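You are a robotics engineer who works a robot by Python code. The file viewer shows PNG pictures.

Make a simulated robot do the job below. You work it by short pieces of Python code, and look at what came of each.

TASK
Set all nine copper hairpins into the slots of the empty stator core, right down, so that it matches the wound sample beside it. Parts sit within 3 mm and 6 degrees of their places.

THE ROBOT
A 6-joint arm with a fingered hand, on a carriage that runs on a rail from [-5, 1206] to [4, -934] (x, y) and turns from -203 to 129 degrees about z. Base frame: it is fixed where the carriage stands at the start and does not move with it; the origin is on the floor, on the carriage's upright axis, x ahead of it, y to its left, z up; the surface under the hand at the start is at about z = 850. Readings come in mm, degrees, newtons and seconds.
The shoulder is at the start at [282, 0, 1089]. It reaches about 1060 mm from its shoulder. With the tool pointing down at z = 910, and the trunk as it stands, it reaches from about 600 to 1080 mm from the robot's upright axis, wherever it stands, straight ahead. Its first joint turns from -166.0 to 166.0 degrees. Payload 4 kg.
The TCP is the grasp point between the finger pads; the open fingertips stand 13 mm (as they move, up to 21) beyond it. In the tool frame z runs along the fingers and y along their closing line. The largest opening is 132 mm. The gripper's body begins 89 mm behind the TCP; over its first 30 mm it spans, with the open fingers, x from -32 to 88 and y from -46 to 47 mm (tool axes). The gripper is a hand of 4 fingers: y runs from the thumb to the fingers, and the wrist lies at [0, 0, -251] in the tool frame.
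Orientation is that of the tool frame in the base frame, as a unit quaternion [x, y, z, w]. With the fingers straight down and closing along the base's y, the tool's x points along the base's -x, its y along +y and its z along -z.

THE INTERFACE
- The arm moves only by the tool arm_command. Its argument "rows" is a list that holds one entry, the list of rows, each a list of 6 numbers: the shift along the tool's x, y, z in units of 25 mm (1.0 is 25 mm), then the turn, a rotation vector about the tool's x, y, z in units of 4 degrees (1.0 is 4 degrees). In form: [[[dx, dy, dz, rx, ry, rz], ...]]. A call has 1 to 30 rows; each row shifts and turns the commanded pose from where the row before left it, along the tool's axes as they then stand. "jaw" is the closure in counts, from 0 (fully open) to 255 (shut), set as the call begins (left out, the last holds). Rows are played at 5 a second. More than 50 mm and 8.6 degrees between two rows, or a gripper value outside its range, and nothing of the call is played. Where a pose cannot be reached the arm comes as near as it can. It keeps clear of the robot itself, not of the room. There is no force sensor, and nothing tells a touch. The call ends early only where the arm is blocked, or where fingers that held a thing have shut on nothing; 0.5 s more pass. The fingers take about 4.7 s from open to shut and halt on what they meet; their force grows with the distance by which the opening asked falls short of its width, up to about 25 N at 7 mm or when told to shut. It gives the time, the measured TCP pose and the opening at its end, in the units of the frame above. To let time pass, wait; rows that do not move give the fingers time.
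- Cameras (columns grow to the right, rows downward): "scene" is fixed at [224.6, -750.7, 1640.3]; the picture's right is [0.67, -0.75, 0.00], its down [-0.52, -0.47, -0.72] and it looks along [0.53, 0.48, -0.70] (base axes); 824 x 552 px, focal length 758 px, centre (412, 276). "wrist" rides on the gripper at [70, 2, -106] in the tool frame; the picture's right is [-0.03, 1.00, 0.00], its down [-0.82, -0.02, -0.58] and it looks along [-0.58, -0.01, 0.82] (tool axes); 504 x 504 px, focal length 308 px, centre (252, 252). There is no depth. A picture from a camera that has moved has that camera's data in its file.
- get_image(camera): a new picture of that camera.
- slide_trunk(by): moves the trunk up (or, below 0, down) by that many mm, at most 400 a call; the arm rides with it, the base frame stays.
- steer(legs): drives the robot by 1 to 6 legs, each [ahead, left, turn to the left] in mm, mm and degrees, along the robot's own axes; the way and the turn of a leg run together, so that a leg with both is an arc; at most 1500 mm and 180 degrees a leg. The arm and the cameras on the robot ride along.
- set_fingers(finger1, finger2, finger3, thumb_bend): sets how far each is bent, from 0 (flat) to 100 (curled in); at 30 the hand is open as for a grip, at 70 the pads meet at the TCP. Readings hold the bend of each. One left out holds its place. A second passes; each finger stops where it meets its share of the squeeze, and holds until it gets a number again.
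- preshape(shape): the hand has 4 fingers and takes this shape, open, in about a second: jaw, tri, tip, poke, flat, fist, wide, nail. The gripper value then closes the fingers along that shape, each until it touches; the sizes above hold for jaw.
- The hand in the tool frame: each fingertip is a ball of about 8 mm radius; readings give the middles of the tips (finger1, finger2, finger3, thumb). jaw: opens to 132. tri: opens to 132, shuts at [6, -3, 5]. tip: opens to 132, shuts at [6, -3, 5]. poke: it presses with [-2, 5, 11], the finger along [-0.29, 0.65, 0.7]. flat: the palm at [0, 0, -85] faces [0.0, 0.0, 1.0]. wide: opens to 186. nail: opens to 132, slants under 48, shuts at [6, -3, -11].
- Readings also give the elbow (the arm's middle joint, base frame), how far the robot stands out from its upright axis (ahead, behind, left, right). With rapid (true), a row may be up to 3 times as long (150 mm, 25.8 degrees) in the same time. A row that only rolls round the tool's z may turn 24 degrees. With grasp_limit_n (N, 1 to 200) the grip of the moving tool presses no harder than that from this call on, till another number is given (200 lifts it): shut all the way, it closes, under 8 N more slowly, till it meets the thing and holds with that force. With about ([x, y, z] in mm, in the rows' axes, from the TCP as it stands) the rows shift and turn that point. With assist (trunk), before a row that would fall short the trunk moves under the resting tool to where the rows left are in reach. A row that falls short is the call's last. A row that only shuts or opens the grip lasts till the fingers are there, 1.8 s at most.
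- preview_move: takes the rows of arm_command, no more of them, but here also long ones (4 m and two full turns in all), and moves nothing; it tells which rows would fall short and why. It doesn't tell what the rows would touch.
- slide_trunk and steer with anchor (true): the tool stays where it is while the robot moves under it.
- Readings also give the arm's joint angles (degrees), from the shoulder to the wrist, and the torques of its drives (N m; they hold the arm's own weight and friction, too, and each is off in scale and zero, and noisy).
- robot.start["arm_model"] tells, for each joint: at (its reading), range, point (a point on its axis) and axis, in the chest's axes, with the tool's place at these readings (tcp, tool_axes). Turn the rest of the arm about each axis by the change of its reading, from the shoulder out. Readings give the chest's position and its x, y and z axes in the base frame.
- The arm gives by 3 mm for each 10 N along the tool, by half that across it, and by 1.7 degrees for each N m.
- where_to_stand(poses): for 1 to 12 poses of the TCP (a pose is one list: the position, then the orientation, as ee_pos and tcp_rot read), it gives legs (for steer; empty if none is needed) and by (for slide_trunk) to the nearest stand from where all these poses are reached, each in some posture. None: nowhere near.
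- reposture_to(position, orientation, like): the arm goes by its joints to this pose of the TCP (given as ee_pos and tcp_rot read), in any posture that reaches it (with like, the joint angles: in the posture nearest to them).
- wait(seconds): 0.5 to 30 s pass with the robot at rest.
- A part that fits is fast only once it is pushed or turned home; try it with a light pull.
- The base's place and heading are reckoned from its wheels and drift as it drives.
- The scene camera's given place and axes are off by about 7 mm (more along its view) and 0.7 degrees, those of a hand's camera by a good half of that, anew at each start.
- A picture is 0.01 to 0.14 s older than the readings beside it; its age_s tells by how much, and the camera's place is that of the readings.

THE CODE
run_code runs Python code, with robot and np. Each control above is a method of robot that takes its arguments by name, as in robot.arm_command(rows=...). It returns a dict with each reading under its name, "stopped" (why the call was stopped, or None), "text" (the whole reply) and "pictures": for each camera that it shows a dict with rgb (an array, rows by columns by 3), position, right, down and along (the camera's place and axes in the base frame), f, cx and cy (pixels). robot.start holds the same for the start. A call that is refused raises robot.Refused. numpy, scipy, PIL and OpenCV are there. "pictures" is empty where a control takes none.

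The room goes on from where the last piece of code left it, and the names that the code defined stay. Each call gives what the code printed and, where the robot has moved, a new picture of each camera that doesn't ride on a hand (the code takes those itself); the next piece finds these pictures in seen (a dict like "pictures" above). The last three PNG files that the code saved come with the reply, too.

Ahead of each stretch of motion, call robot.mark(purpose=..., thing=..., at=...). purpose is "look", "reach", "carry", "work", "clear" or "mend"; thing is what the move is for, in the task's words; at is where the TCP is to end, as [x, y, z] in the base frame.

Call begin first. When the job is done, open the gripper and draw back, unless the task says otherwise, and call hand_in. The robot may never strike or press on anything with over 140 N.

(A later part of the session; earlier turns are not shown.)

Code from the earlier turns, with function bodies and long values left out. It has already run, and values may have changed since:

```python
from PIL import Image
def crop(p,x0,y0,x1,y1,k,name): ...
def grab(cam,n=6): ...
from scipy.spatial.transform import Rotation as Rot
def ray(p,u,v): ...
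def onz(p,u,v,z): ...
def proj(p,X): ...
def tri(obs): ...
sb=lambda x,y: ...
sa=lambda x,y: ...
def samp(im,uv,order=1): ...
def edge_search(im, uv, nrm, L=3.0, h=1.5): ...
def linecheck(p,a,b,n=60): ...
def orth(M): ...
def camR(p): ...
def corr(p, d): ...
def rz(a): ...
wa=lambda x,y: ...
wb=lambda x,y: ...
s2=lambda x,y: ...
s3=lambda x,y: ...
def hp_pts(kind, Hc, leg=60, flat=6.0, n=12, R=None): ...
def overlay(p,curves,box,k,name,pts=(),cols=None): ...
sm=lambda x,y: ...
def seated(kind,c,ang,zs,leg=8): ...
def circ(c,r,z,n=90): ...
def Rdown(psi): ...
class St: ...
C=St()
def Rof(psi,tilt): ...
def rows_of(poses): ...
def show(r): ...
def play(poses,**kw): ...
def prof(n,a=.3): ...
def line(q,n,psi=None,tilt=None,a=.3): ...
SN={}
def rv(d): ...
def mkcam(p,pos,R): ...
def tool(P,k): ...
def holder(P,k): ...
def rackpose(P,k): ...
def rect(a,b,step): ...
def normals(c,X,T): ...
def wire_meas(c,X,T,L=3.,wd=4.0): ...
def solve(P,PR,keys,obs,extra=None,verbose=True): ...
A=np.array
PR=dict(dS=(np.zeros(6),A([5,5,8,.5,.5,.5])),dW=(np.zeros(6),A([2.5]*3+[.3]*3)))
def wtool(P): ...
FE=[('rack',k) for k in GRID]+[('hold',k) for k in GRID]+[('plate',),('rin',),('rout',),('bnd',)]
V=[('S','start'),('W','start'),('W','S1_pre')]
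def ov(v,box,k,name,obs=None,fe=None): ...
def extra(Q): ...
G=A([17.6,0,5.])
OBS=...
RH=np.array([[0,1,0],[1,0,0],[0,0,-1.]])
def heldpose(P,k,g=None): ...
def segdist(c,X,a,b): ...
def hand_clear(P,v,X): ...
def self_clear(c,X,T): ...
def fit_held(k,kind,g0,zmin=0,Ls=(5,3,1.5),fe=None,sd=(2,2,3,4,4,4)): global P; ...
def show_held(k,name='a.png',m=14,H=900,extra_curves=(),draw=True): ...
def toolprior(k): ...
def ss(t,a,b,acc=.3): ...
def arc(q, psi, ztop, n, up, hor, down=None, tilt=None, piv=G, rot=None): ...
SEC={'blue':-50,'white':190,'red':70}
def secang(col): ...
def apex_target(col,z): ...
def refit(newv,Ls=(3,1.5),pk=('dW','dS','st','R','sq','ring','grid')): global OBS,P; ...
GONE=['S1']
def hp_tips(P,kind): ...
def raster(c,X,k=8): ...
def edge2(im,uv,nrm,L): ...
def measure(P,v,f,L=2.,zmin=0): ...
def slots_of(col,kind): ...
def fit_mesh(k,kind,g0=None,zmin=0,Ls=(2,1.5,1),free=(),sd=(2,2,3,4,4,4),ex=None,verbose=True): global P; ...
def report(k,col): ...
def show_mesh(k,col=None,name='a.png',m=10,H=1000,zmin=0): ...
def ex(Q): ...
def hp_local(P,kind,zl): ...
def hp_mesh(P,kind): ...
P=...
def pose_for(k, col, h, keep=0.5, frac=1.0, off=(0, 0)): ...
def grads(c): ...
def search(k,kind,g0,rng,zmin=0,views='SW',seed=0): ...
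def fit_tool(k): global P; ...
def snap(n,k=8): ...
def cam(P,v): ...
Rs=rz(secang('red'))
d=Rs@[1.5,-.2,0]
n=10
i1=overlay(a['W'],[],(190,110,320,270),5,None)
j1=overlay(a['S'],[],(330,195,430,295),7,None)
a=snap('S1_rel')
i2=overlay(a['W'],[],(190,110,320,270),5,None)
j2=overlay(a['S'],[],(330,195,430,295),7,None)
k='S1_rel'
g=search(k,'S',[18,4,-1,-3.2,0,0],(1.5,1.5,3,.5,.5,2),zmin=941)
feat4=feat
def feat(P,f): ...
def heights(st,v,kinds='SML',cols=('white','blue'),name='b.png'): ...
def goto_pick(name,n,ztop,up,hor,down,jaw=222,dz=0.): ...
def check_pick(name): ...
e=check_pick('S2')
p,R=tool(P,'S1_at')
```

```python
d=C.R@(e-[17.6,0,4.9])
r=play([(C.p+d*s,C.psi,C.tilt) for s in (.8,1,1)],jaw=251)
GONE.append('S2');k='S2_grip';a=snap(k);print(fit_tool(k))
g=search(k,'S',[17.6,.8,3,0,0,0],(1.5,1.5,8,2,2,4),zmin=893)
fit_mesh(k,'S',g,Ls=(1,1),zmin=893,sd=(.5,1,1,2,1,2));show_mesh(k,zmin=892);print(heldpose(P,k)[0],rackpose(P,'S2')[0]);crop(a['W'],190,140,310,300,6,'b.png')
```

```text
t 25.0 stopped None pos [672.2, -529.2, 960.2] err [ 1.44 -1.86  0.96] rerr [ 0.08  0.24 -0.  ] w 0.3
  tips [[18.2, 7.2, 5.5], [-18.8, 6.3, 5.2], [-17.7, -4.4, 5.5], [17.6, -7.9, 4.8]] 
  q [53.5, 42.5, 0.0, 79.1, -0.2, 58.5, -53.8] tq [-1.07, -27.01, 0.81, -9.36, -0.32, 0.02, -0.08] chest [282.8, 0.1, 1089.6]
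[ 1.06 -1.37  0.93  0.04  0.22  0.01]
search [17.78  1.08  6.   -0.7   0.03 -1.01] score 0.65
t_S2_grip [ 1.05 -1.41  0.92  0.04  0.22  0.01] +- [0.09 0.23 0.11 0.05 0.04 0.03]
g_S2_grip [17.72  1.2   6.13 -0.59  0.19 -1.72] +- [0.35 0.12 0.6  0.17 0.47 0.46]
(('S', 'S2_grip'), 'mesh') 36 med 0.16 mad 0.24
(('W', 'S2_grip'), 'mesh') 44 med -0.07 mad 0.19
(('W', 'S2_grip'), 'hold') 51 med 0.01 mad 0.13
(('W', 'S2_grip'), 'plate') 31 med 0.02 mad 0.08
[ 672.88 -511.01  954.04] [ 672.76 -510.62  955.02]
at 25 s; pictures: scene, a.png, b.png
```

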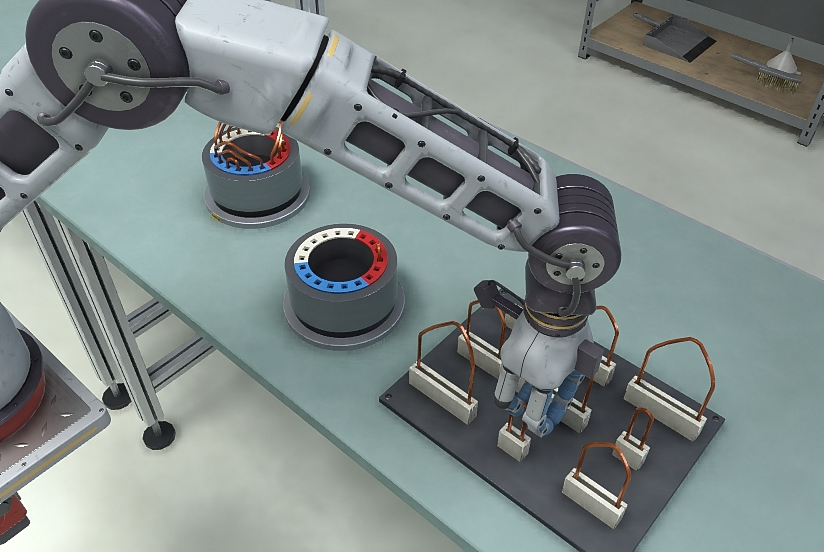

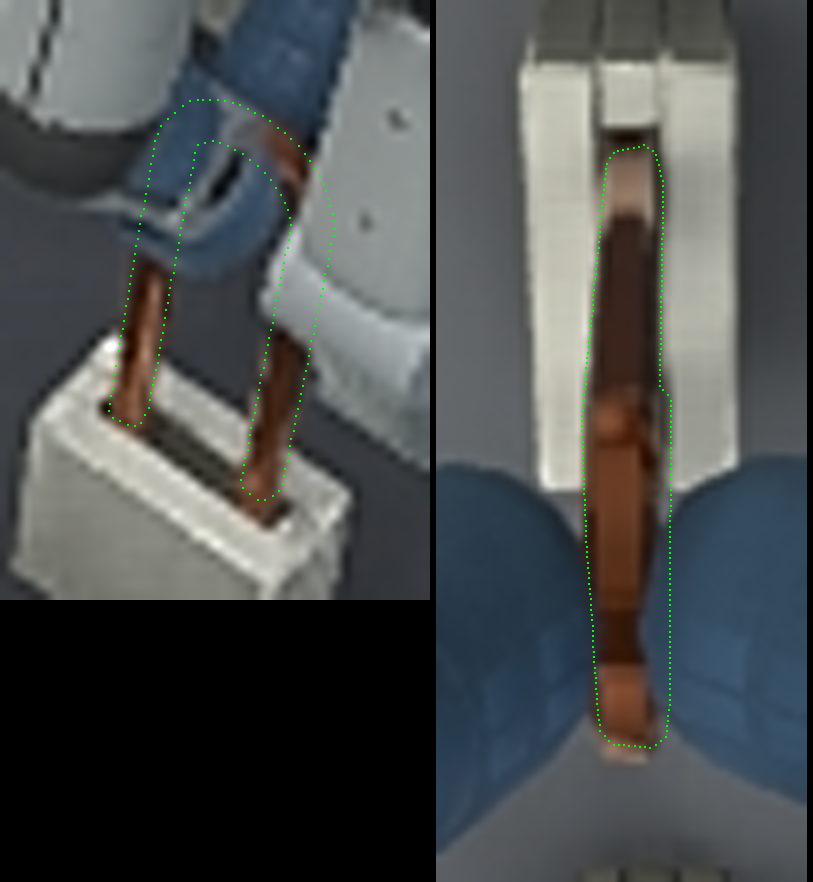

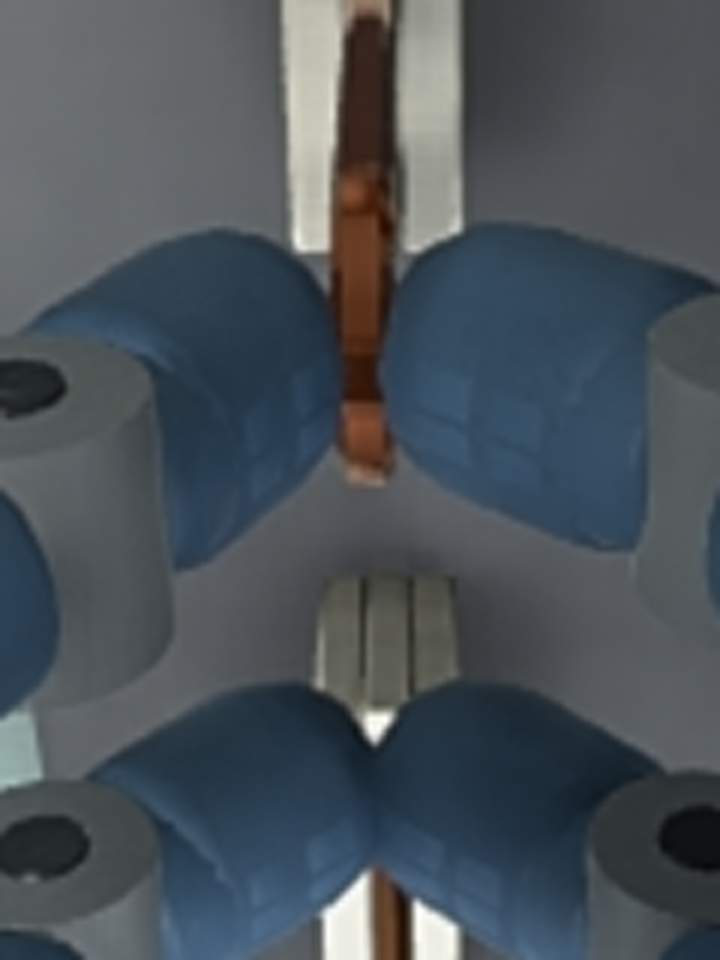

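```python
psi=90+secang('white')-360*(secang('white')>180);tgW=apex_target('white',957)-Rdown(psi)@G
robot.mark(purpose='carry',thing='small copper hairpin',at=tgW.tolist())
r=play(line(C.p+[0,0,22],4))
k='S2_up';a=snap(k);print(fit_tool(k))
g=search(k,'S',P['g_S2_grip'],(1,1,3,3,2,4),zmin=893)
fit_mesh(k,'S',g,Ls=(1,1),zmin=893,sd=(.5,1,1,2,1,2));show_mesh(k,zmin=892);print(heldpose(P,k)[0]);crop(a['W'],190,140,310,300,6,'b.png')
```

```text
t 26.2 stopped None pos [672.5, -527.3, 982.4] err [1.74 0.04 1.16] rerr [-0.08  0.24 -0.  ] w 0.3
  tips [[18.1, 4.8, 3.0], [-17.9, 5.1, 3.9], [-18.1, -4.0, 3.6], [17.6, -5.6, 4.5]] 
  q [53.5, 41.0, 0.0, 78.2, -0.2, 60.8, -53.8] tq [-0.57, -26.91, 1.02, -9.23, -0.26, 0.11, -0.14] chest [282.8, 0.1, 1089.6]
[ 0.96 -0.31  0.9  -0.1   0.22 -0.03]
search [18.1   0.48  7.05  0.69 -0.43  0.49] score 0.60
t_S2_up [ 0.95 -0.27  0.91 -0.1   0.22 -0.03] +- [0.11 0.15 0.12 0.05 0.04 0.04]
g_S2_up [18.07  0.11  7.16  0.37 -0.56  0.78] +- [0.31 0.18 0.97 0.13 0.31 0.97]
(('S', 'S2_up'), 'mesh') 84 med 0.10 mad 0.20
(('W', 'S2_up'), 'mesh') 61 med 0.23 mad 0.24
(('W', 'S2_up'), 'hold') 63 med 0.04 mad 0.16
(('W', 'S2_up'), 'plate') 29 med 0.05 mad 0.11
[ 671.7  -509.55  974.95]
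at 26 s; pictures: scene, a.png, b.png
```

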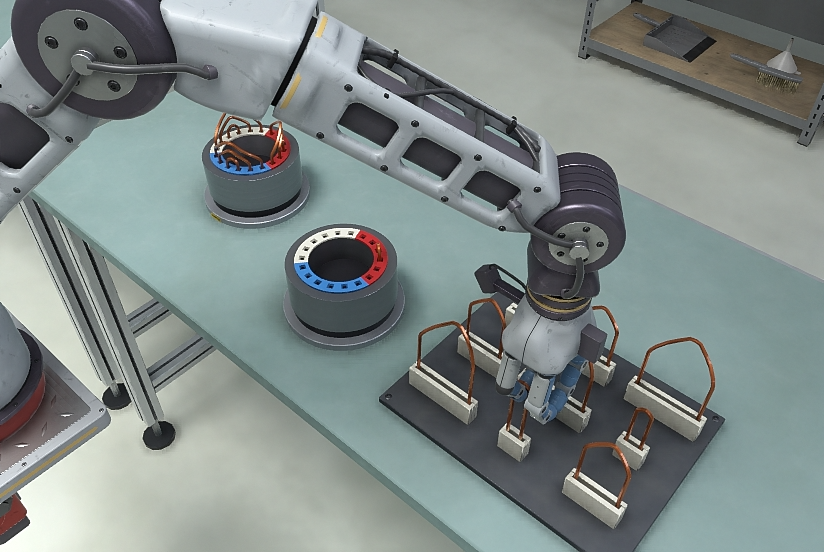

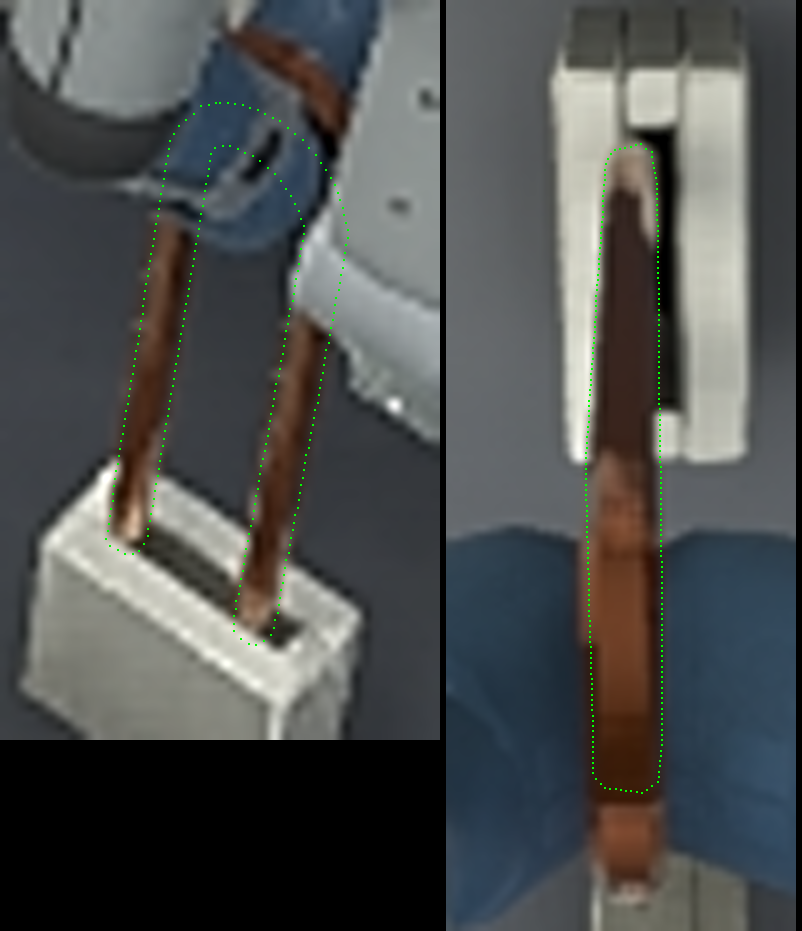

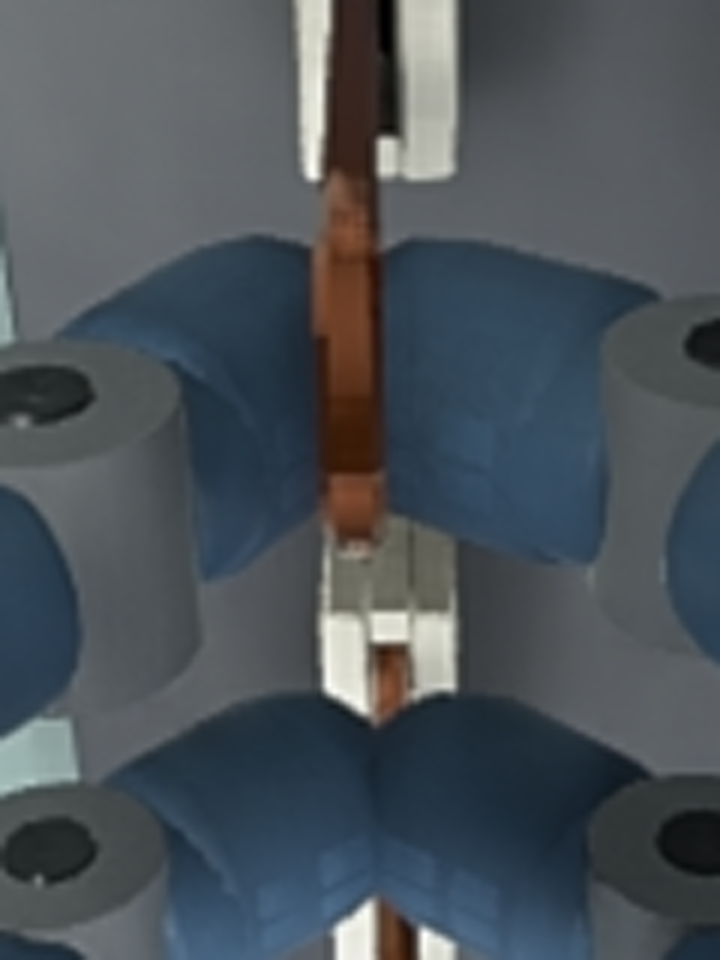

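```python
g=search(k,'S',[18,0.5,-7,0,0,0],(1,1.5,3,3,3,4),zmin=893)
fit_mesh(k,'S',g,Ls=(1,1),zmin=893,sd=(.5,1,1,2,1,2));show_mesh(k,zmin=885);p,R=heldpose(P,k);print(p,hp_tips(P,'S')@R.T+p,holder(P,'S2')[0]);print(C.last['text'])
```

```text
search [17.88  0.22 -4.91  0.37 -0.09  0.92] score 0.58
t_S2_up [ 0.97 -0.36  0.9  -0.1   0.23 -0.02] +- [0.1  0.15 0.12 0.05 0.04 0.04]
g_S2_up [17.72  0.16 -5.14  0.39 -0.02  1.27] +- [0.25 0.06 0.38 0.06 0.2  0.28]
(('S', 'S2_up'), 'mesh') 94 med 0.09 mad 0.22
(('W', 'S2_up'), 'mesh') 100 med 0.06 mad 0.19
(('W', 'S2_up'), 'hold') 62 med 0.01 mad 0.16
(('W', 'S2_up'), 'plate') 28 med 0.06 mad 0.12
[ 671.81 -509.97  987.25] [[ 670.17 -501.11  894.33]
 [ 669.87 -519.18  894.37]] [ 671.95 -510.49  891.47]
time: 26.2
ee_pos: [672.5, -527.3, 982.4]
tcp_rot: [0.705, 0.709, -0.002, -0.001]
grip_width: 0.3
shape: jaw
bend: [72.0, 71.0, 72.0, 71.0]
fingertips: [[18.1, 4.8, 3.0], [-17.9, 5.1, 3.9], [-18.1, -4.0, 3.6], [17.6, -5.6, 4.5]]
joint angles: [53.5, 41.0, 0.0, 78.2, -0.2, 60.8, -53.8]
joint torques: [-0.57, -26.91, 1.02, -9.23, -0.26, 0.11, -0.14]
elbow: [467.9, -249.3, 1383.1]
joints allow a turn about the tool's z of: [220.0, -110.0]
trunk travel left (down, up): [-404.0, 224.0]
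robot x, y, heading: [3.5, -3.1, 0.2]
stands out: [731.0, 300.0, 1437.0, 1164.0]
chest position: [282.8, 0.1, 1089.6]
chest axes: [[1.0, 0.0, 0.0001], [0.0, 1.0, 0.0], [-0.0001, 0.0, 1.0]]
at 26 s; pictures: a.png
```

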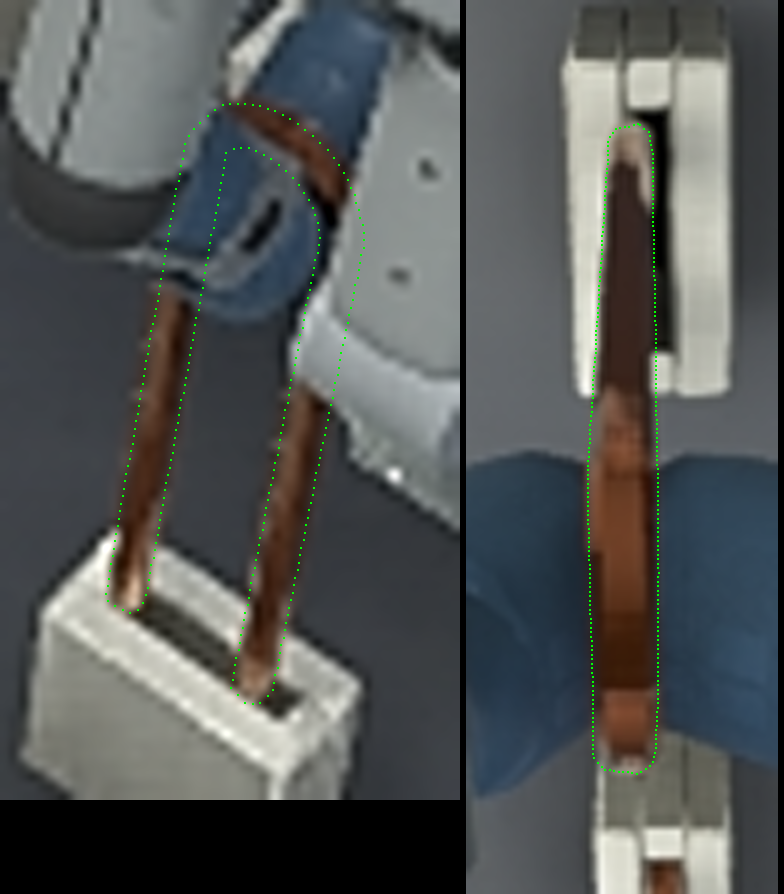

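```python
def fingers(b):
    b=[b]*4 if np.isscalar(b) else b
    r=robot.set_fingers(finger1=b[0],finger2=b[1],finger3=b[2],thumb_bend=b[3]);C.last=r;show(r);print('  bend',r['bend']);return r
r=fingers(72)
k='S2_up2';a=snap(k);print(fit_tool(k))
g=search(k,'S',P['g_S2_up'],(1,2.5,5,4,3,4),zmin=893)
fit_mesh(k,'S',g,Ls=(1,1),zmin=893,sd=(.5,1,1,2,1,2));show_mesh(k,zmin=885);crop(a['W'],190,140,310,300,6,'b.png')
```

```text
t 27.1 stopped None pos [672.5, -527.1, 981.9] err [1.74 0.24 0.66] rerr [ 0.08  0.24 -0.  ] w 0.3
  tips [[18.6, 6.1, 4.1], [-18.1, 6.6, 4.0], [-18.1, -6.7, 4.4], [17.6, -5.6, 4.5]] 
  q [53.5, 41.0, 0.0, 78.2, -0.2, 60.8, -53.8] tq [-0.7, -27.06, 0.87, -9.19, -0.26, 0.15, -0.11] chest [282.8, 0.1, 1089.6]
  bend [71.0, 71.0, 71.0, 71.0]
[ 0.61 -0.24  0.78 -0.05  0.22 -0.02]
search [18.26  0.77 -4.53  1.25 -0.17  0.2 ] score 0.57
t_S2_up2 [ 0.61 -0.22  0.77 -0.06  0.22 -0.03] +- [0.1  0.14 0.13 0.05 0.04 0.03]
g_S2_up2 [18.02  0.75 -4.81  1.29  0.09  0.24] +- [0.26 0.05 0.39 0.07 0.19 0.42]
(('S', 'S2_up2'), 'mesh') 90 med 0.05 mad 0.23
(('W', 'S2_up2'), 'mesh') 98 med 0.13 mad 0.16
(('W', 'S2_up2'), 'hold') 69 med -0.01 mad 0.12
(('W', 'S2_up2'), 'plate') 30 med 0.09 mad 0.16
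at 27 s; pictures: scene, a.png, b.png
```

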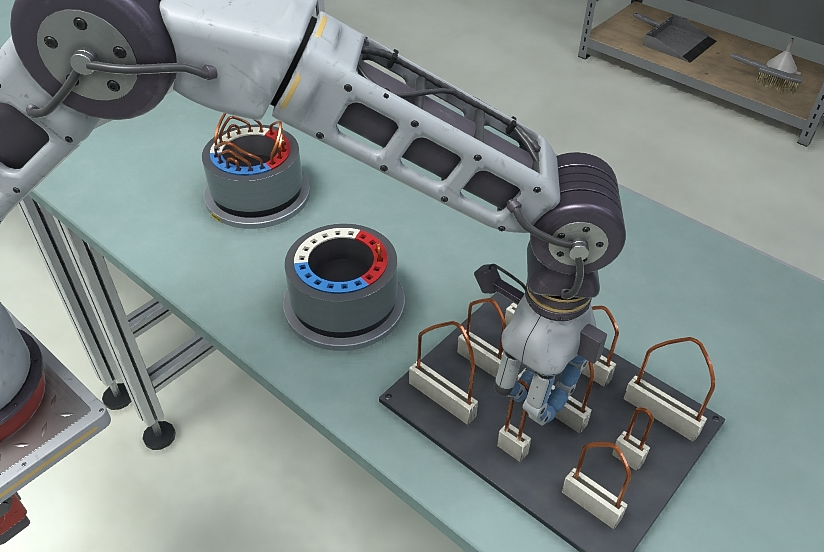

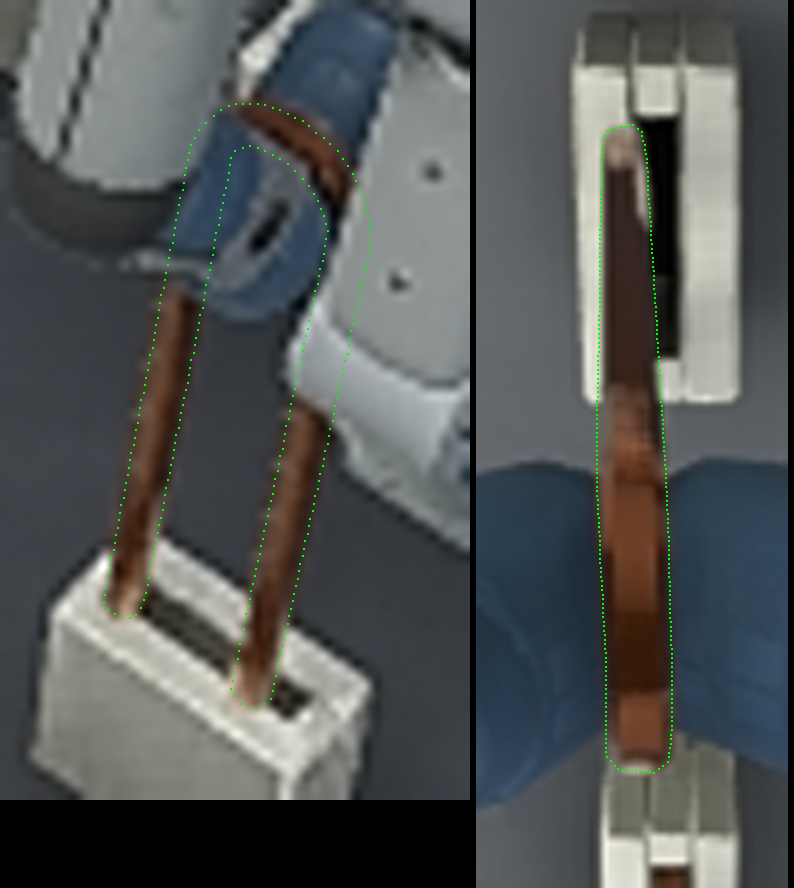

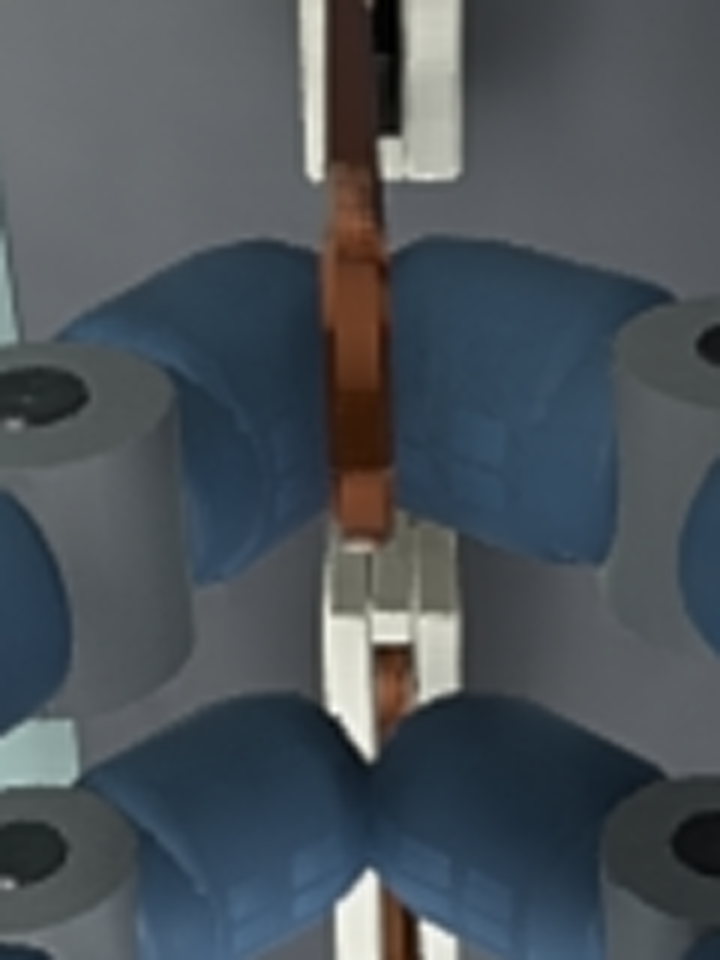

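```python
def pose_for(k,col,h,keep=0.5,frac=1.0,off=(0,0),flip=False,near=None,g=None):
    kind=SN[k]['kind'];d=P['g_'+k] if g is None else A(g,float);Rg=rv(d[3:])@RH;tp=hp_tips(P,kind)@Rg.T+d[:3];tm=tp.mean(0)
    Rt=rz(secang(col)+180*flip)@(rv(d[3:]*[frac,frac,1])@RH).T
    ch=Rt@(tp[0]-tp[1]);er=(secang(col)+180*flip+90-np.degrees(np.arctan2(ch[1],ch[0]))+180)%360-180;Rt=rz(er)@Rt
    p=slots_of(col,kind).mean(0)+rz(secang(col))@[off[0],off[1],h]-Rt@tm-keep*P['t_'+k][:3]
    psi=np.degrees(np.arctan2(Rt[1,0],Rt[0,0]));psi+=360*np.round(((C.psi if near is None else near)-psi)/360)
    return p,psi,np.degrees(Rot.from_matrix(Rdown(psi).T@Rt).as_rotvec())
def checked(ps):
    t=robot.preview_move(rows=[rows_of(ps)])['text'];assert t.startswith('every row'),t;return ps
p,psi,tl=pose_for(k,'white',7,keep=0,frac=0,g=[18,.7,-4.8,.7,0,0]);print(p,psi,tl)
ps=arc(p,psi,1095,28,(0,9),(5,26),(20,28),tilt=tl)
print(A([q+Rof(s,t)@[18,0,88] for q,s,t in ps]).round(0)[4:18].T)
r=play(checked(ps))
k0=k;k='S2_hov';a=snap(k);print(fit_tool(k));refit([('W',k)],(1.5,),pk=('dW','st'))
g=search(k,'S',P['g_'+k0],(1,3.5,2,5,3,5));fit_mesh(k,'S',g,Ls=(1,1),sd=(.5,1,1,2,1,2));report(k,'white');show_mesh(k,'white')
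```

```text
[ 736.32 -141.52 1034.82] 170.41784411518825 [ 0.  0. -0.]
[[ 671.  671.  672.  673.  675.  677.  680.  683.  686.  690.  693.  696.  699.  703.]
 [-509. -507. -501. -491. -477. -459. -437. -412. -387. -362. -336. -311. -286. -261.]
 [ 959.  977.  994. 1004. 1007. 1007. 1007. 1007. 1007. 1007. 1007. 1007. 1007. 1007.]]
t 33.2 stopped None pos [738.2, -142.4, 1036.2] err [ 1.88 -0.88  1.38] rerr [-0.12 -0.1   0.06] w 0.3
  tips [[18.2, 4.9, 4.3], [-18.1, 6.6, 4.0], [-18.1, -6.7, 4.4], [17.6, -5.6, 4.5]] 
  q [17.3, 15.9, 0.0, 111.8, -0.2, 52.2, -97.7] tq [-0.64, -16.5, 0.84, -8.73, -0.23, 0.03, -0.17] chest [282.8, 0.1, 1089.6]
[ 0.37 -0.23  1.09 -0.18 -0.06  0.09]
dW [ 0.41 -2.13 -0.18  0.25 -0.12 -0.4 ]
st [ 710.18 -190.26  939.83 -109.63]
t_S2_hov [ 0.82 -0.43  1.05 -0.17 -0.06  0.09]
search [18.29  1.09 -4.1   2.59 -0.14 -0.61] score 0.68
t_S2_hov [ 0.82 -0.44  1.08 -0.16 -0.06  0.09] +- [0.1  0.09 0.15 0.05 0.06 0.03]
g_S2_hov [18.48  1.06 -4.36  2.63  0.09  0.09] +- [0.2  0.06 0.36 0.07 0.17 0.3 ]
(('S', 'S2_hov'), 'mesh') 119 med 0.12 mad 0.17
(('W', 'S2_hov'), 'mesh') 92 med 0.04 mad 0.16
(('W', 'S2_hov'), 'hold') 14 med 0.05 mad 0.17
(('W', 'S2_hov'), 'plate') 8 med 0.02 mad 0.05
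(('W', 'S2_hov'), 'rin') 37 med 0.01 mad 0.06
(('W', 'S2_hov'), 'rout') 61 med 0.06 mad 0.11
(('W', 'S2_hov'), 'bnd') 18 med 0.28 mad 0.28
(('W', 'S2_hov'), 'sq') 112 med 0.00 mad 0.11
tips - slots (radial, tangential, z): [-3.34 -0.01  7.67] [-3.33 -0.01  7.67] 
apex [  1.16  -0.   100.4 ] rot (about radial, tangential, z) [-0.    2.78  0.04]
at 33 s; pictures: scene, a.png
```

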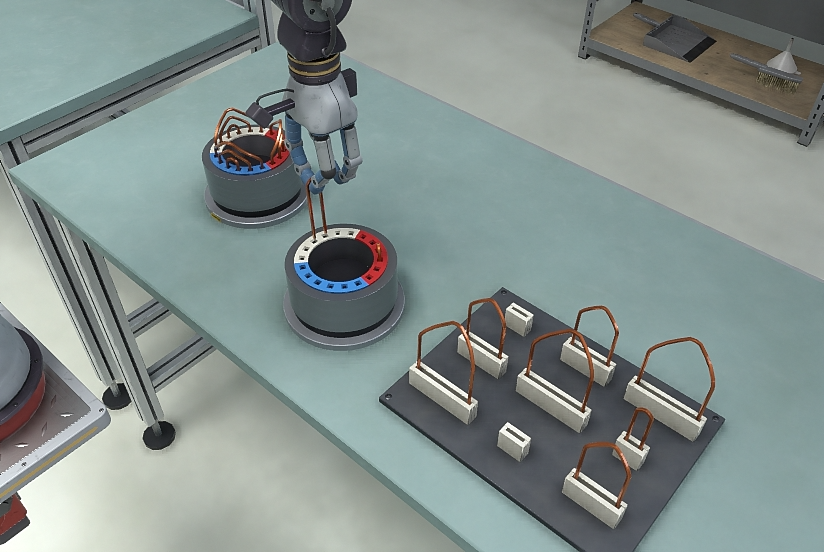

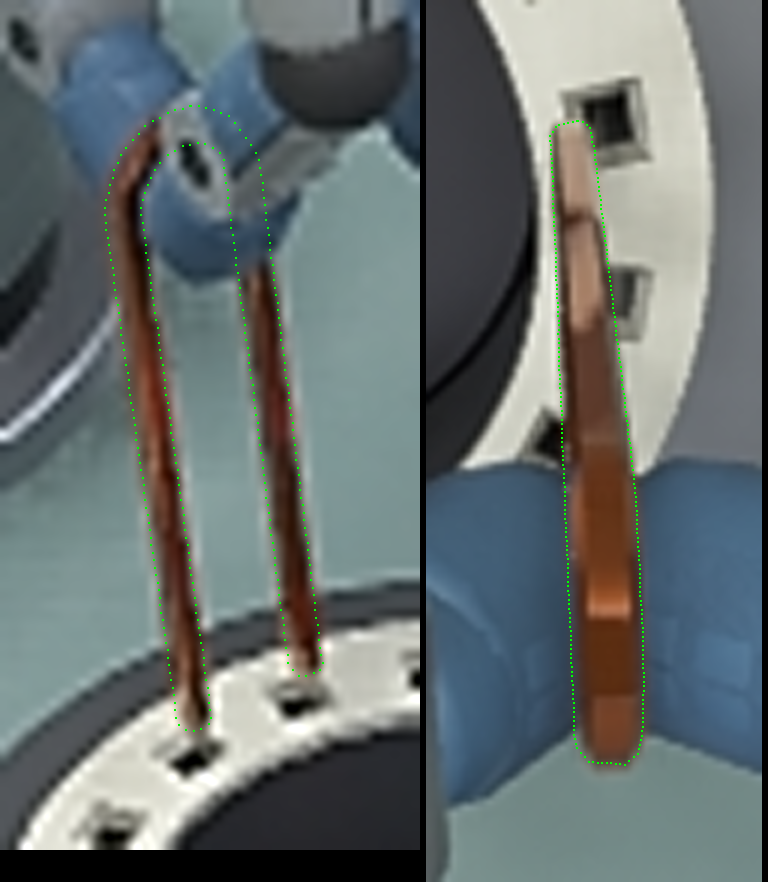

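```python
def state(k,col,flip=False):
    kind=SN[k]['kind'];p,R=heldpose(P,k);tp=hp_tips(P,kind)@R.T+p;sl=slots_of(col,kind)
    if flip: sl=sl[::-1]
    a=tp[0]-tp[1];b=sl[0]-sl[1];dy=(np.degrees(np.arctan2(b[1],b[0])-np.arctan2(a[1],a[0]))+180)%360-180
    return tp.mean(0),sl.mean(0),dy,p,R
def enter(k,col,depth=9,off=(0,0),flip=False,h1=2.5,nshift=4,nin=5):
    tm,sl,dy,p,R=state(k,col,flip);d=sl-tm+rz(secang(col))@[off[0],off[1],0];h=-d[2];d[2]=0;piv=C.R.T@(tm-tool(P,k)[0]);ps=[]
    zs=np.r_[(h-h1)*ss(np.arange(1,nshift+1),0,nshift,.4),h-h1+(h1+depth)*np.array([.15,.34,.57,.83,1])] if depth is not None else (h-h1)*ss(np.arange(1,nshift+1),0,nshift,.4)
    for i,z in enumerate(zs):
        s=float(ss(i+1,0,nshift,.45));psi=C.psi+dy*s;ps.append((C.p+C.R@piv-Rof(psi,C.tilt)@piv+d*s-[0,0,z],psi,C.tilt))
    return play(ps)
def look(k,kind,g0,rng,col,zmin=0,sd=(.5,1,1,2,1,2),flip=False):
    a=snap(k);print('tool',fit_tool(k));g=search(k,kind,g0,rng,zmin=zmin);fit_mesh(k,kind,g,Ls=(1,1),zmin=zmin,sd=sd,verbose=False);print('g',P['g_'+k])
    if col:
        tm,sl,dy,p,R=state(k,col,flip);Rs=rz(secang(col));print('tip mid - slots (rad,tan,z)',(tm-sl)@Rs,'yaw to add %.2f'%dy,'leg axis up (rad,tan) deg',np.degrees((R[:,2]@Rs)[:2]))
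    show_mesh(k,col,zmin=zmin-1);return a
r=enter(k,'white',off=(.6,0))
k0=k;k='S2_in';a=look(k,'S',P['g_'+k0]+[0,0,-2,0,0,0],(1,2,7,3,2,3),'white',zmin=941)
```

```text
t 35.3 stopped None pos [738.2, -136.7, 1017.2] err [ 1.23  0.95 -0.94] rerr [-0.12 -0.1   0.11] w 0.3
  tips [[18.2, 4.9, 4.3], [-18.1, 6.6, 4.0], [-18.1, -6.7, 4.4], [17.6, -5.6, 4.5]] 
  q [16.8, 17.1, 0.0, 113.1, -0.2, 49.7, -97.2] tq [-0.98, -17.5, 0.84, -8.47, -0.34, 0.09, -0.08] chest [282.8, 0.1, 1089.6]
tool [ 0.41 -0.16  0.02 -0.25 -0.01  0.09]
search [18.44  1.05 -4.11  3.03 -0.8  -0.84] score 0.68
g [18.46  0.98 -3.82  3.04 -0.55 -0.49]
tip mid - slots (rad,tan,z) [ -0.09  -0.57 -10.54] yaw to add -0.61 leg axis up (rad,tan) deg [3.28 0.62]
at 35 s; pictures: scene, a.png
```

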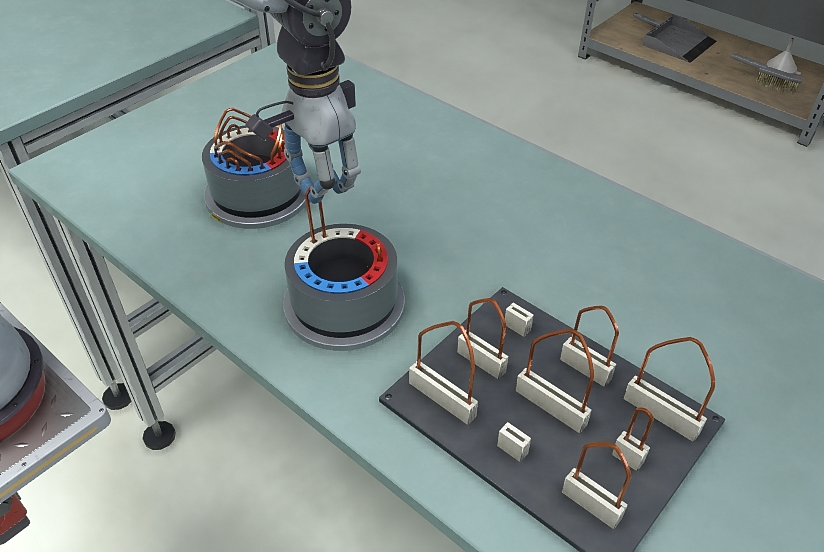

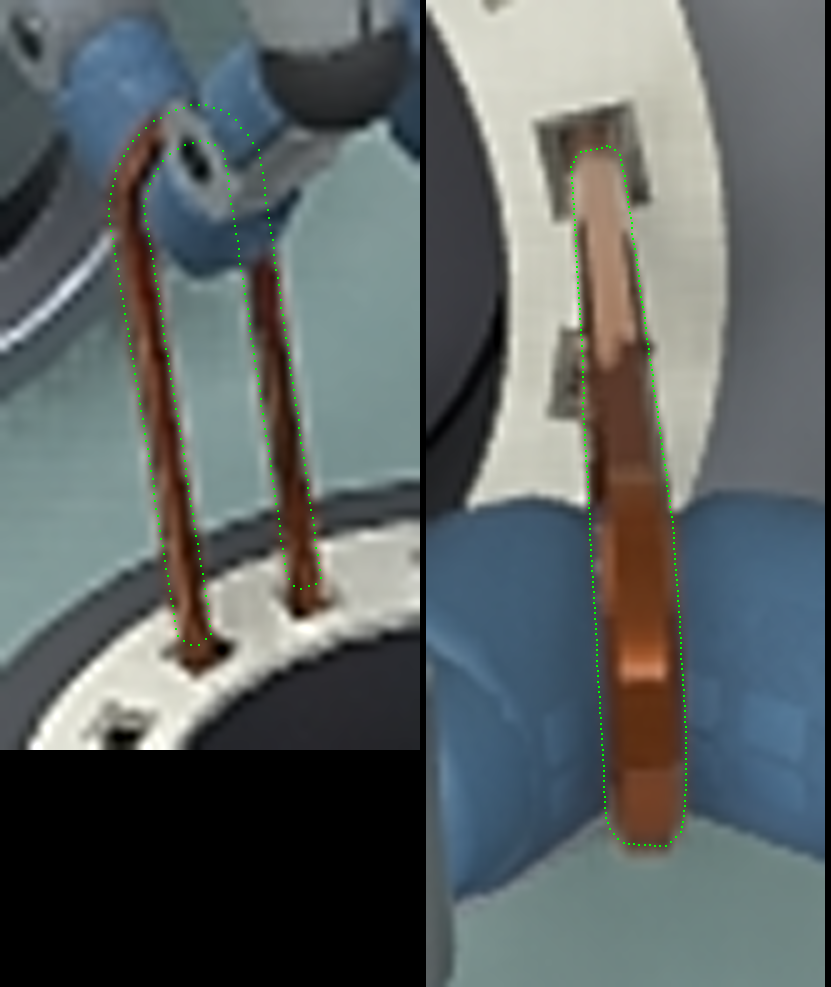

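```python
def lower(k,col,ztcp,n=11,nsh=4,flip=False,z0=.5,off=(0,0)):
    tm,sl,dy,p,R=state(k,col,flip);kind=SN[k]['kind'];top=p+R@(hp_tips(P,kind).mean(0)*[1,1,0]+[0,0,-{'S':8,'M':22,'L':14}[kind]]);d=sl-top+rz(secang(col))@[off[0],off[1],0];d[2]=0;print('shift',d)
    return play([(C.p+d*float(ss(i,0,nsh,.4))+[0,0,(ztcp-C.p[2])*float(ss(i,z0,n,.35))],C.psi,C.tilt) for i in range(1,n+1)])
NM={'S':'small','M':'medium','L':'large'}
def release(kind,jaw=218):
    robot.mark(purpose='clear',thing=NM[kind]+' copper hairpin',at=C.p.tolist());return play([(C.p,C.psi,C.tilt)],jaw=jaw)
def seatfit(k,kind,col,h0=None,rng=3):
    a=snap(k);fit_tool(k);p,R=tool(P,k);h0=h0 or {'S':16.8,'M':31.6,'L':46.7}[kind]
    g0=np.r_[R.T@(apex_target(col,P['st'][2]+h0)-p),np.degrees(Rot.from_matrix(R.T@rz(secang(col))@RH.T).as_rotvec())]
    g=search(k,kind,g0,(.6,.6,rng,.3,.3,.5),zmin=941);fit_mesh(k,kind,g,Ls=(1,1),zmin=941,sd=(.3,.3,2,.3,.3,.5),verbose=False)
    print('apex over the core',(heldpose(P,k)[0]-apex_target(col,P['st'][2]))@rz(secang(col)));show_mesh(k,col,zmin=940)
r=lower(k,'white',955.5)
if r['stopped'] is None:
    release('S');seatfit('S2_rel','S','white')
```

```text
shift [-0.46 -4.76  0.  ]
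t 37.8 stopped None pos [736.7, -141.6, 956.0] err [0.2  0.81 0.5 ] rerr [-0.12 -0.1   0.11] w 0.3
  tips [[17.7, 4.9, 3.4], [-18.1, 6.6, 4.0], [-18.1, -6.7, 4.4], [17.6, -5.6, 4.5]] 
  q [17.3, 22.6, 0.0, 116.4, -0.3, 41.0, -97.6] tq [-1.22, -18.47, 0.87, -7.84, -0.28, 0.08, -0.02] chest [282.9, 0.1, 1089.6]
t 38.7 stopped None pos [736.7, -141.5, 956.3] err [0.2  0.91 0.8 ] rerr [-0.12 -0.1   0.11] w 19.7
  tips [[17.9, 18.2, 5.8], [-18.2, 16.6, 4.3], [-17.8, -17.0, 5.8], [17.9, -18.2, 5.4]] 
  q [17.3, 22.5, 0.0, 116.4, -0.3, 41.0, -97.6] tq [-1.18, -18.36, 0.44, -7.64, -0.33, 0.09, -0.06] chest [282.8, 0.1, 1089.6]
search [18.39 -0.19  0.93 -0.15  0.12  0.07] score 0.62
apex over the core [-0.19 -0.05 16.05]
at 39 s; pictures: scene, a.png
```

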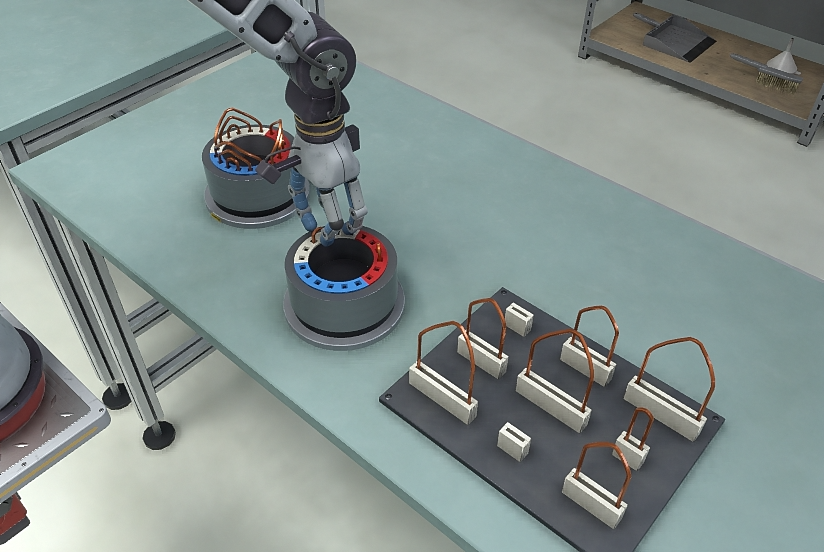

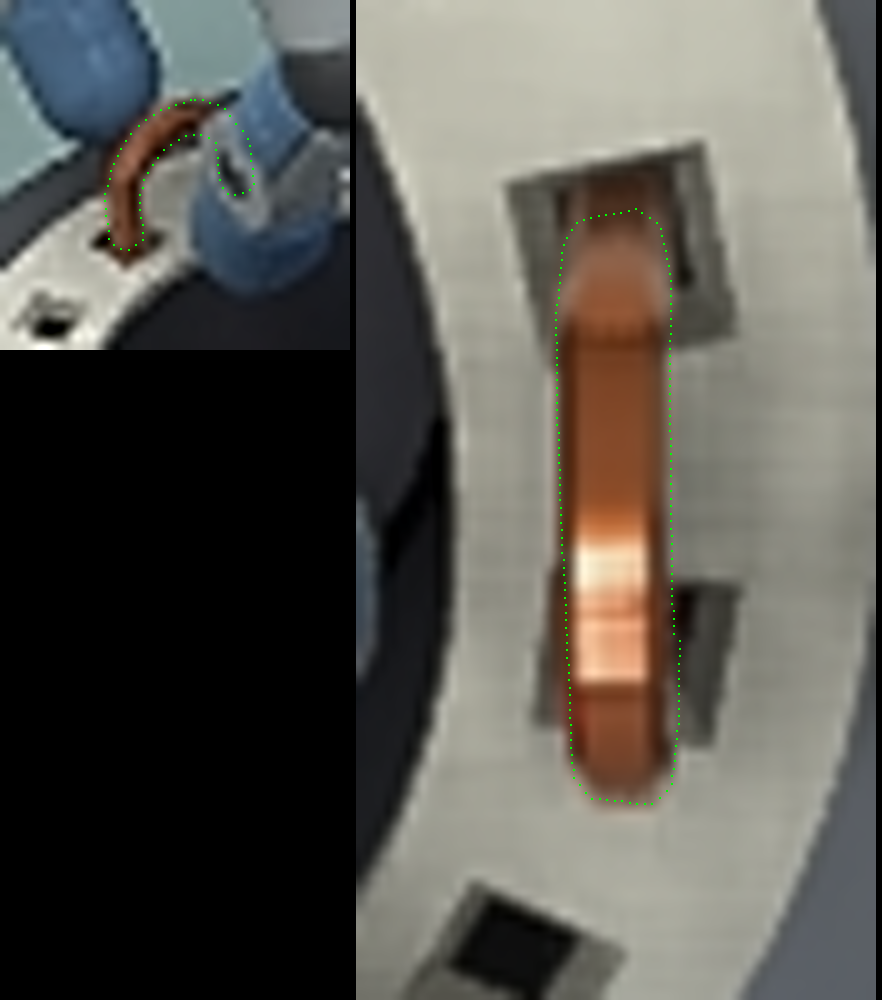

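```python
goto_pick('S3',21,1025,(0,6),(2,16),(14,21),jaw=None,dz=-10.2)
e=check_pick('S3')
```

```text
Traceback (most recent call last):
  File "code36", line 2, in <module>
    goto_pick('S3',21,1025,(0,6),(2,16),(14,21),jaw=None,dz=-10.2)
    ~~~~~~~~~^^^^^^^^^^^^^^^^^^^^^^^^^^^^^^^^^^^^^^^^^^^^^^^^^^^^^
  File "code28", line 7, in goto_pick
    ps=arc(tg,psi,ztop,n,up,hor,down,tilt=[0,0,0]);t=robot.preview_move(rows=[rows_of(ps)])['text'];assert t.startswith('every row'),t
                                                                                                           ~~~~~~~~~~~~^^^^^^^^^^^^^
AssertionError: would fall short: row 15, 16 (row 15: the arm is stretched; short by 6.0 mm and 1.0 degrees; another posture of the arm reaches the last pose; with assist the robot looks for a place from which the rows are in reach)
fingertips at the last pose, as now bent (base frame): [[771.0, -618.0, 944.0], [770.0, -654.0, 945.0], [736.0, -654.0, 944.0], [735.0, -618.0, 945.0]]
at 39 s; pictures: scene
```

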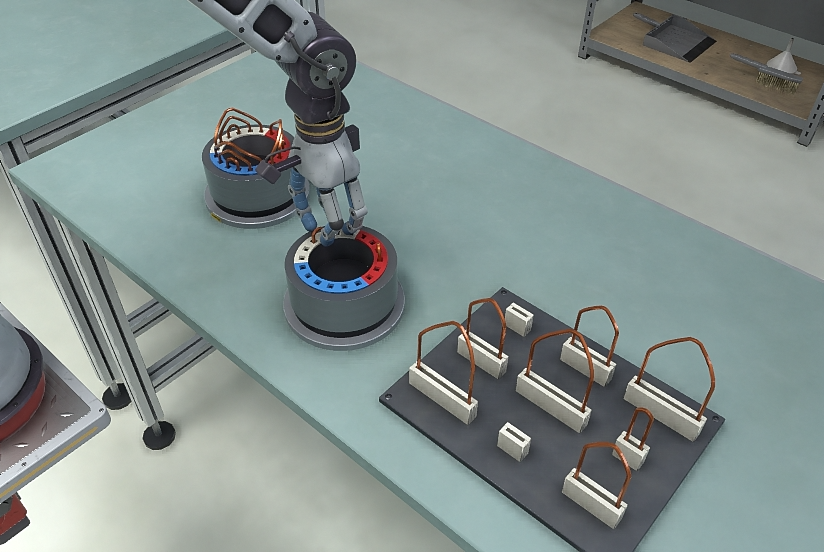

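```python
robot.mark(purpose='reach',thing='small copper hairpin',at=[752.7,-635.5,949.5])
r=play(checked(arc([745,-215,1025],130,1025,10,(0,7),(2,10))))
a=snap('pre_steer');print(fit_tool('pre_steer'))
r0=r;r=robot.steer(legs=[[0,-210,0]]);print(r['text'])
```

```text
t 41.1 stopped None pos [745.9, -215.9, 1025.5] err [ 0.9 -0.9  0.5] rerr [ 0.16 -0.2   0.05] w 18.7
  tips [[17.9, 18.2, 5.8], [-18.2, 16.6, 4.3], [-17.8, -17.0, 5.8], [17.9, -16.7, 4.7]] 
  q [25.0, 20.7, 0.0, 106.2, 0.3, 53.1, -65.3] tq [-0.44, -18.37, 1.12, -9.04, -0.39, -0.04, -0.15] chest [282.8, 0.1, 1089.6]
[ 0.53 -0.09  1.27  0.24 -0.03  0.08]
time: 42.9
ee_pos: [748.1, -414.6, 1026.7]
tcp_rot: [0.417, 0.909, 0.001, 0.0]
grip_width: 18.7
shape: jaw
bend: [64.0, 64.0, 64.0, 64.0]
fingertips: [[17.9, 18.2, 5.8], [-18.2, 16.6, 4.3], [-17.8, -17.0, 5.8], [17.9, -16.7, 4.7]]
joint angles: [25.0, 20.7, 0.0, 106.2, 0.3, 53.1, -65.4]
joint torques: [-1.04, -19.07, 1.08, -8.47, -0.37, 0.03, -0.04]
elbow: [454.2, -280.1, 1470.7]
trunk travel left (down, up): [-404.0, 224.0]
robot x, y, heading: [1.5, -203.3, 0.3]
stands out: [808.0, 300.0, 1641.0, 960.0]
chest position: [282.5, -203.1, 1087.7]
chest axes: [[1.0, 0.0081, 0.0], [-0.0081, 1.0, 0.0], [0.0, 0.0, 1.0]]
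at 43 s; pictures: scene
```

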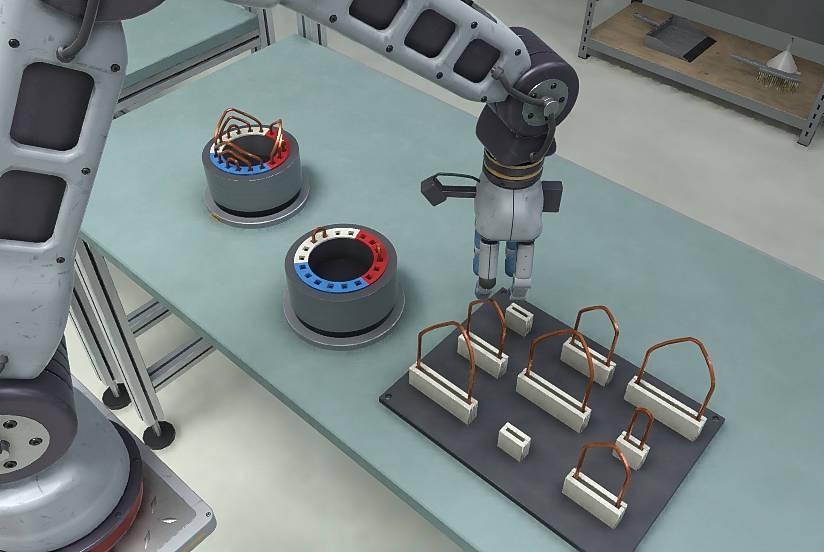

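```python
C.last=r;C.p=A(r['ee_pos'],float);C.psi=130.5;C.R=Rdown(C.psi)
k='post_steer';a=snap(k);print(toolprior(k));PR['t_'+k]=(PR['t_'+k][0],A([6,6,.6,.08,.08,1]))
for L in (8,5,3,1.5,1.5):
    ob=[o for o in [measure(P,('W',k),q,L) for q in FE if not(q[0]=='rack' and q[1] in GONE)] if len(o[2])>2];P=solve(P,PR,['t_'+k],ob,None,verbose=False);print(P['t_'+k],sum(len(o[2]) for o in ob))
ov(('W',k),(0,0,504,420),2,'a.png',obs=ob,fe=FE[:19])
```

```text
(array([ 0.  ,  0.  ,  0.  ,  0.1 , -0.05,  0.21]), array([-0.85,  0.24,  0.2 ,  0.14, -0.  ,  0.1 ]))
[ 0.4   1.2  -0.68  0.2  -0.04  0.1 ] 394
[ 0.36  1.2  -0.74  0.2  -0.05  0.11] 407
[ 0.36  1.19 -0.75  0.2  -0.05  0.11] 417
[ 0.37  1.19 -0.76  0.2  -0.05  0.11] 416
[ 0.37  1.19 -0.76  0.2  -0.05  0.11] 416
at 43 s; pictures: a.png
```

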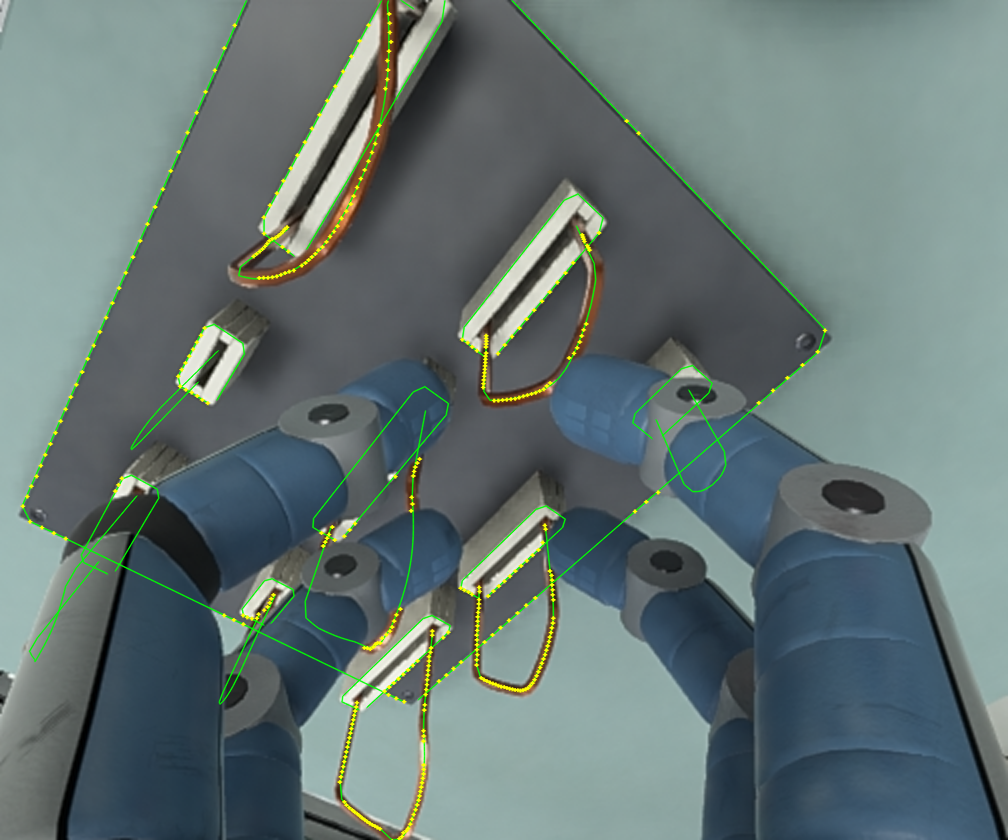

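```python
C.p=A([748.0,-413.3,1025.])
toolprior0=toolprior
def toolprior(k):
    d=toolprior0(k);m=PR['t_'+k][0]+[0,1,0,0,0,0];PR['t_'+k]=(m,A([1,1,.6,.08,.08,.15]));P['t_'+k]=m.copy();return d
V.append(('W',k));OBS+=ob
goto_pick('S3',15,1025,(0,6),(0,10),(8,15),jaw=None,dz=-10.4)
e=check_pick('S3')
```

```text
t 46.7 stopped None pos [752.7, -636.6, 950.4] err [ 0.39 -1.44  0.73] rerr [0.16 0.   0.3 ] w 18.7
  tips [[17.9, 18.2, 5.8], [-18.2, 16.6, 4.3], [-17.8, -17.0, 5.8], [17.9, -16.7, 4.7]] 
  q [43.2, 41.0, 0.0, 83.8, 0.1, 55.3, -43.5] tq [-0.7, -26.49, 0.96, -8.95, -0.26, 0.14, -0.09] chest [282.8, -202.4, 1088.8]
dW [ 0.35 -2.11 -0.13  0.25 -0.11 -0.38]
st [ 710.19 -190.27  939.9  -109.64]
grid [ 751.86 -509.76  891.7     0.35   79.84  107.9 ]
t_S3_at [ 0.77 -0.89  0.27  0.05 -0.05  0.36]
apex in tool [18.51 -0.43 -5.2 ] rot [ 0.26 -0.04  2.75]
at 47 s; pictures: scene, a.png
```

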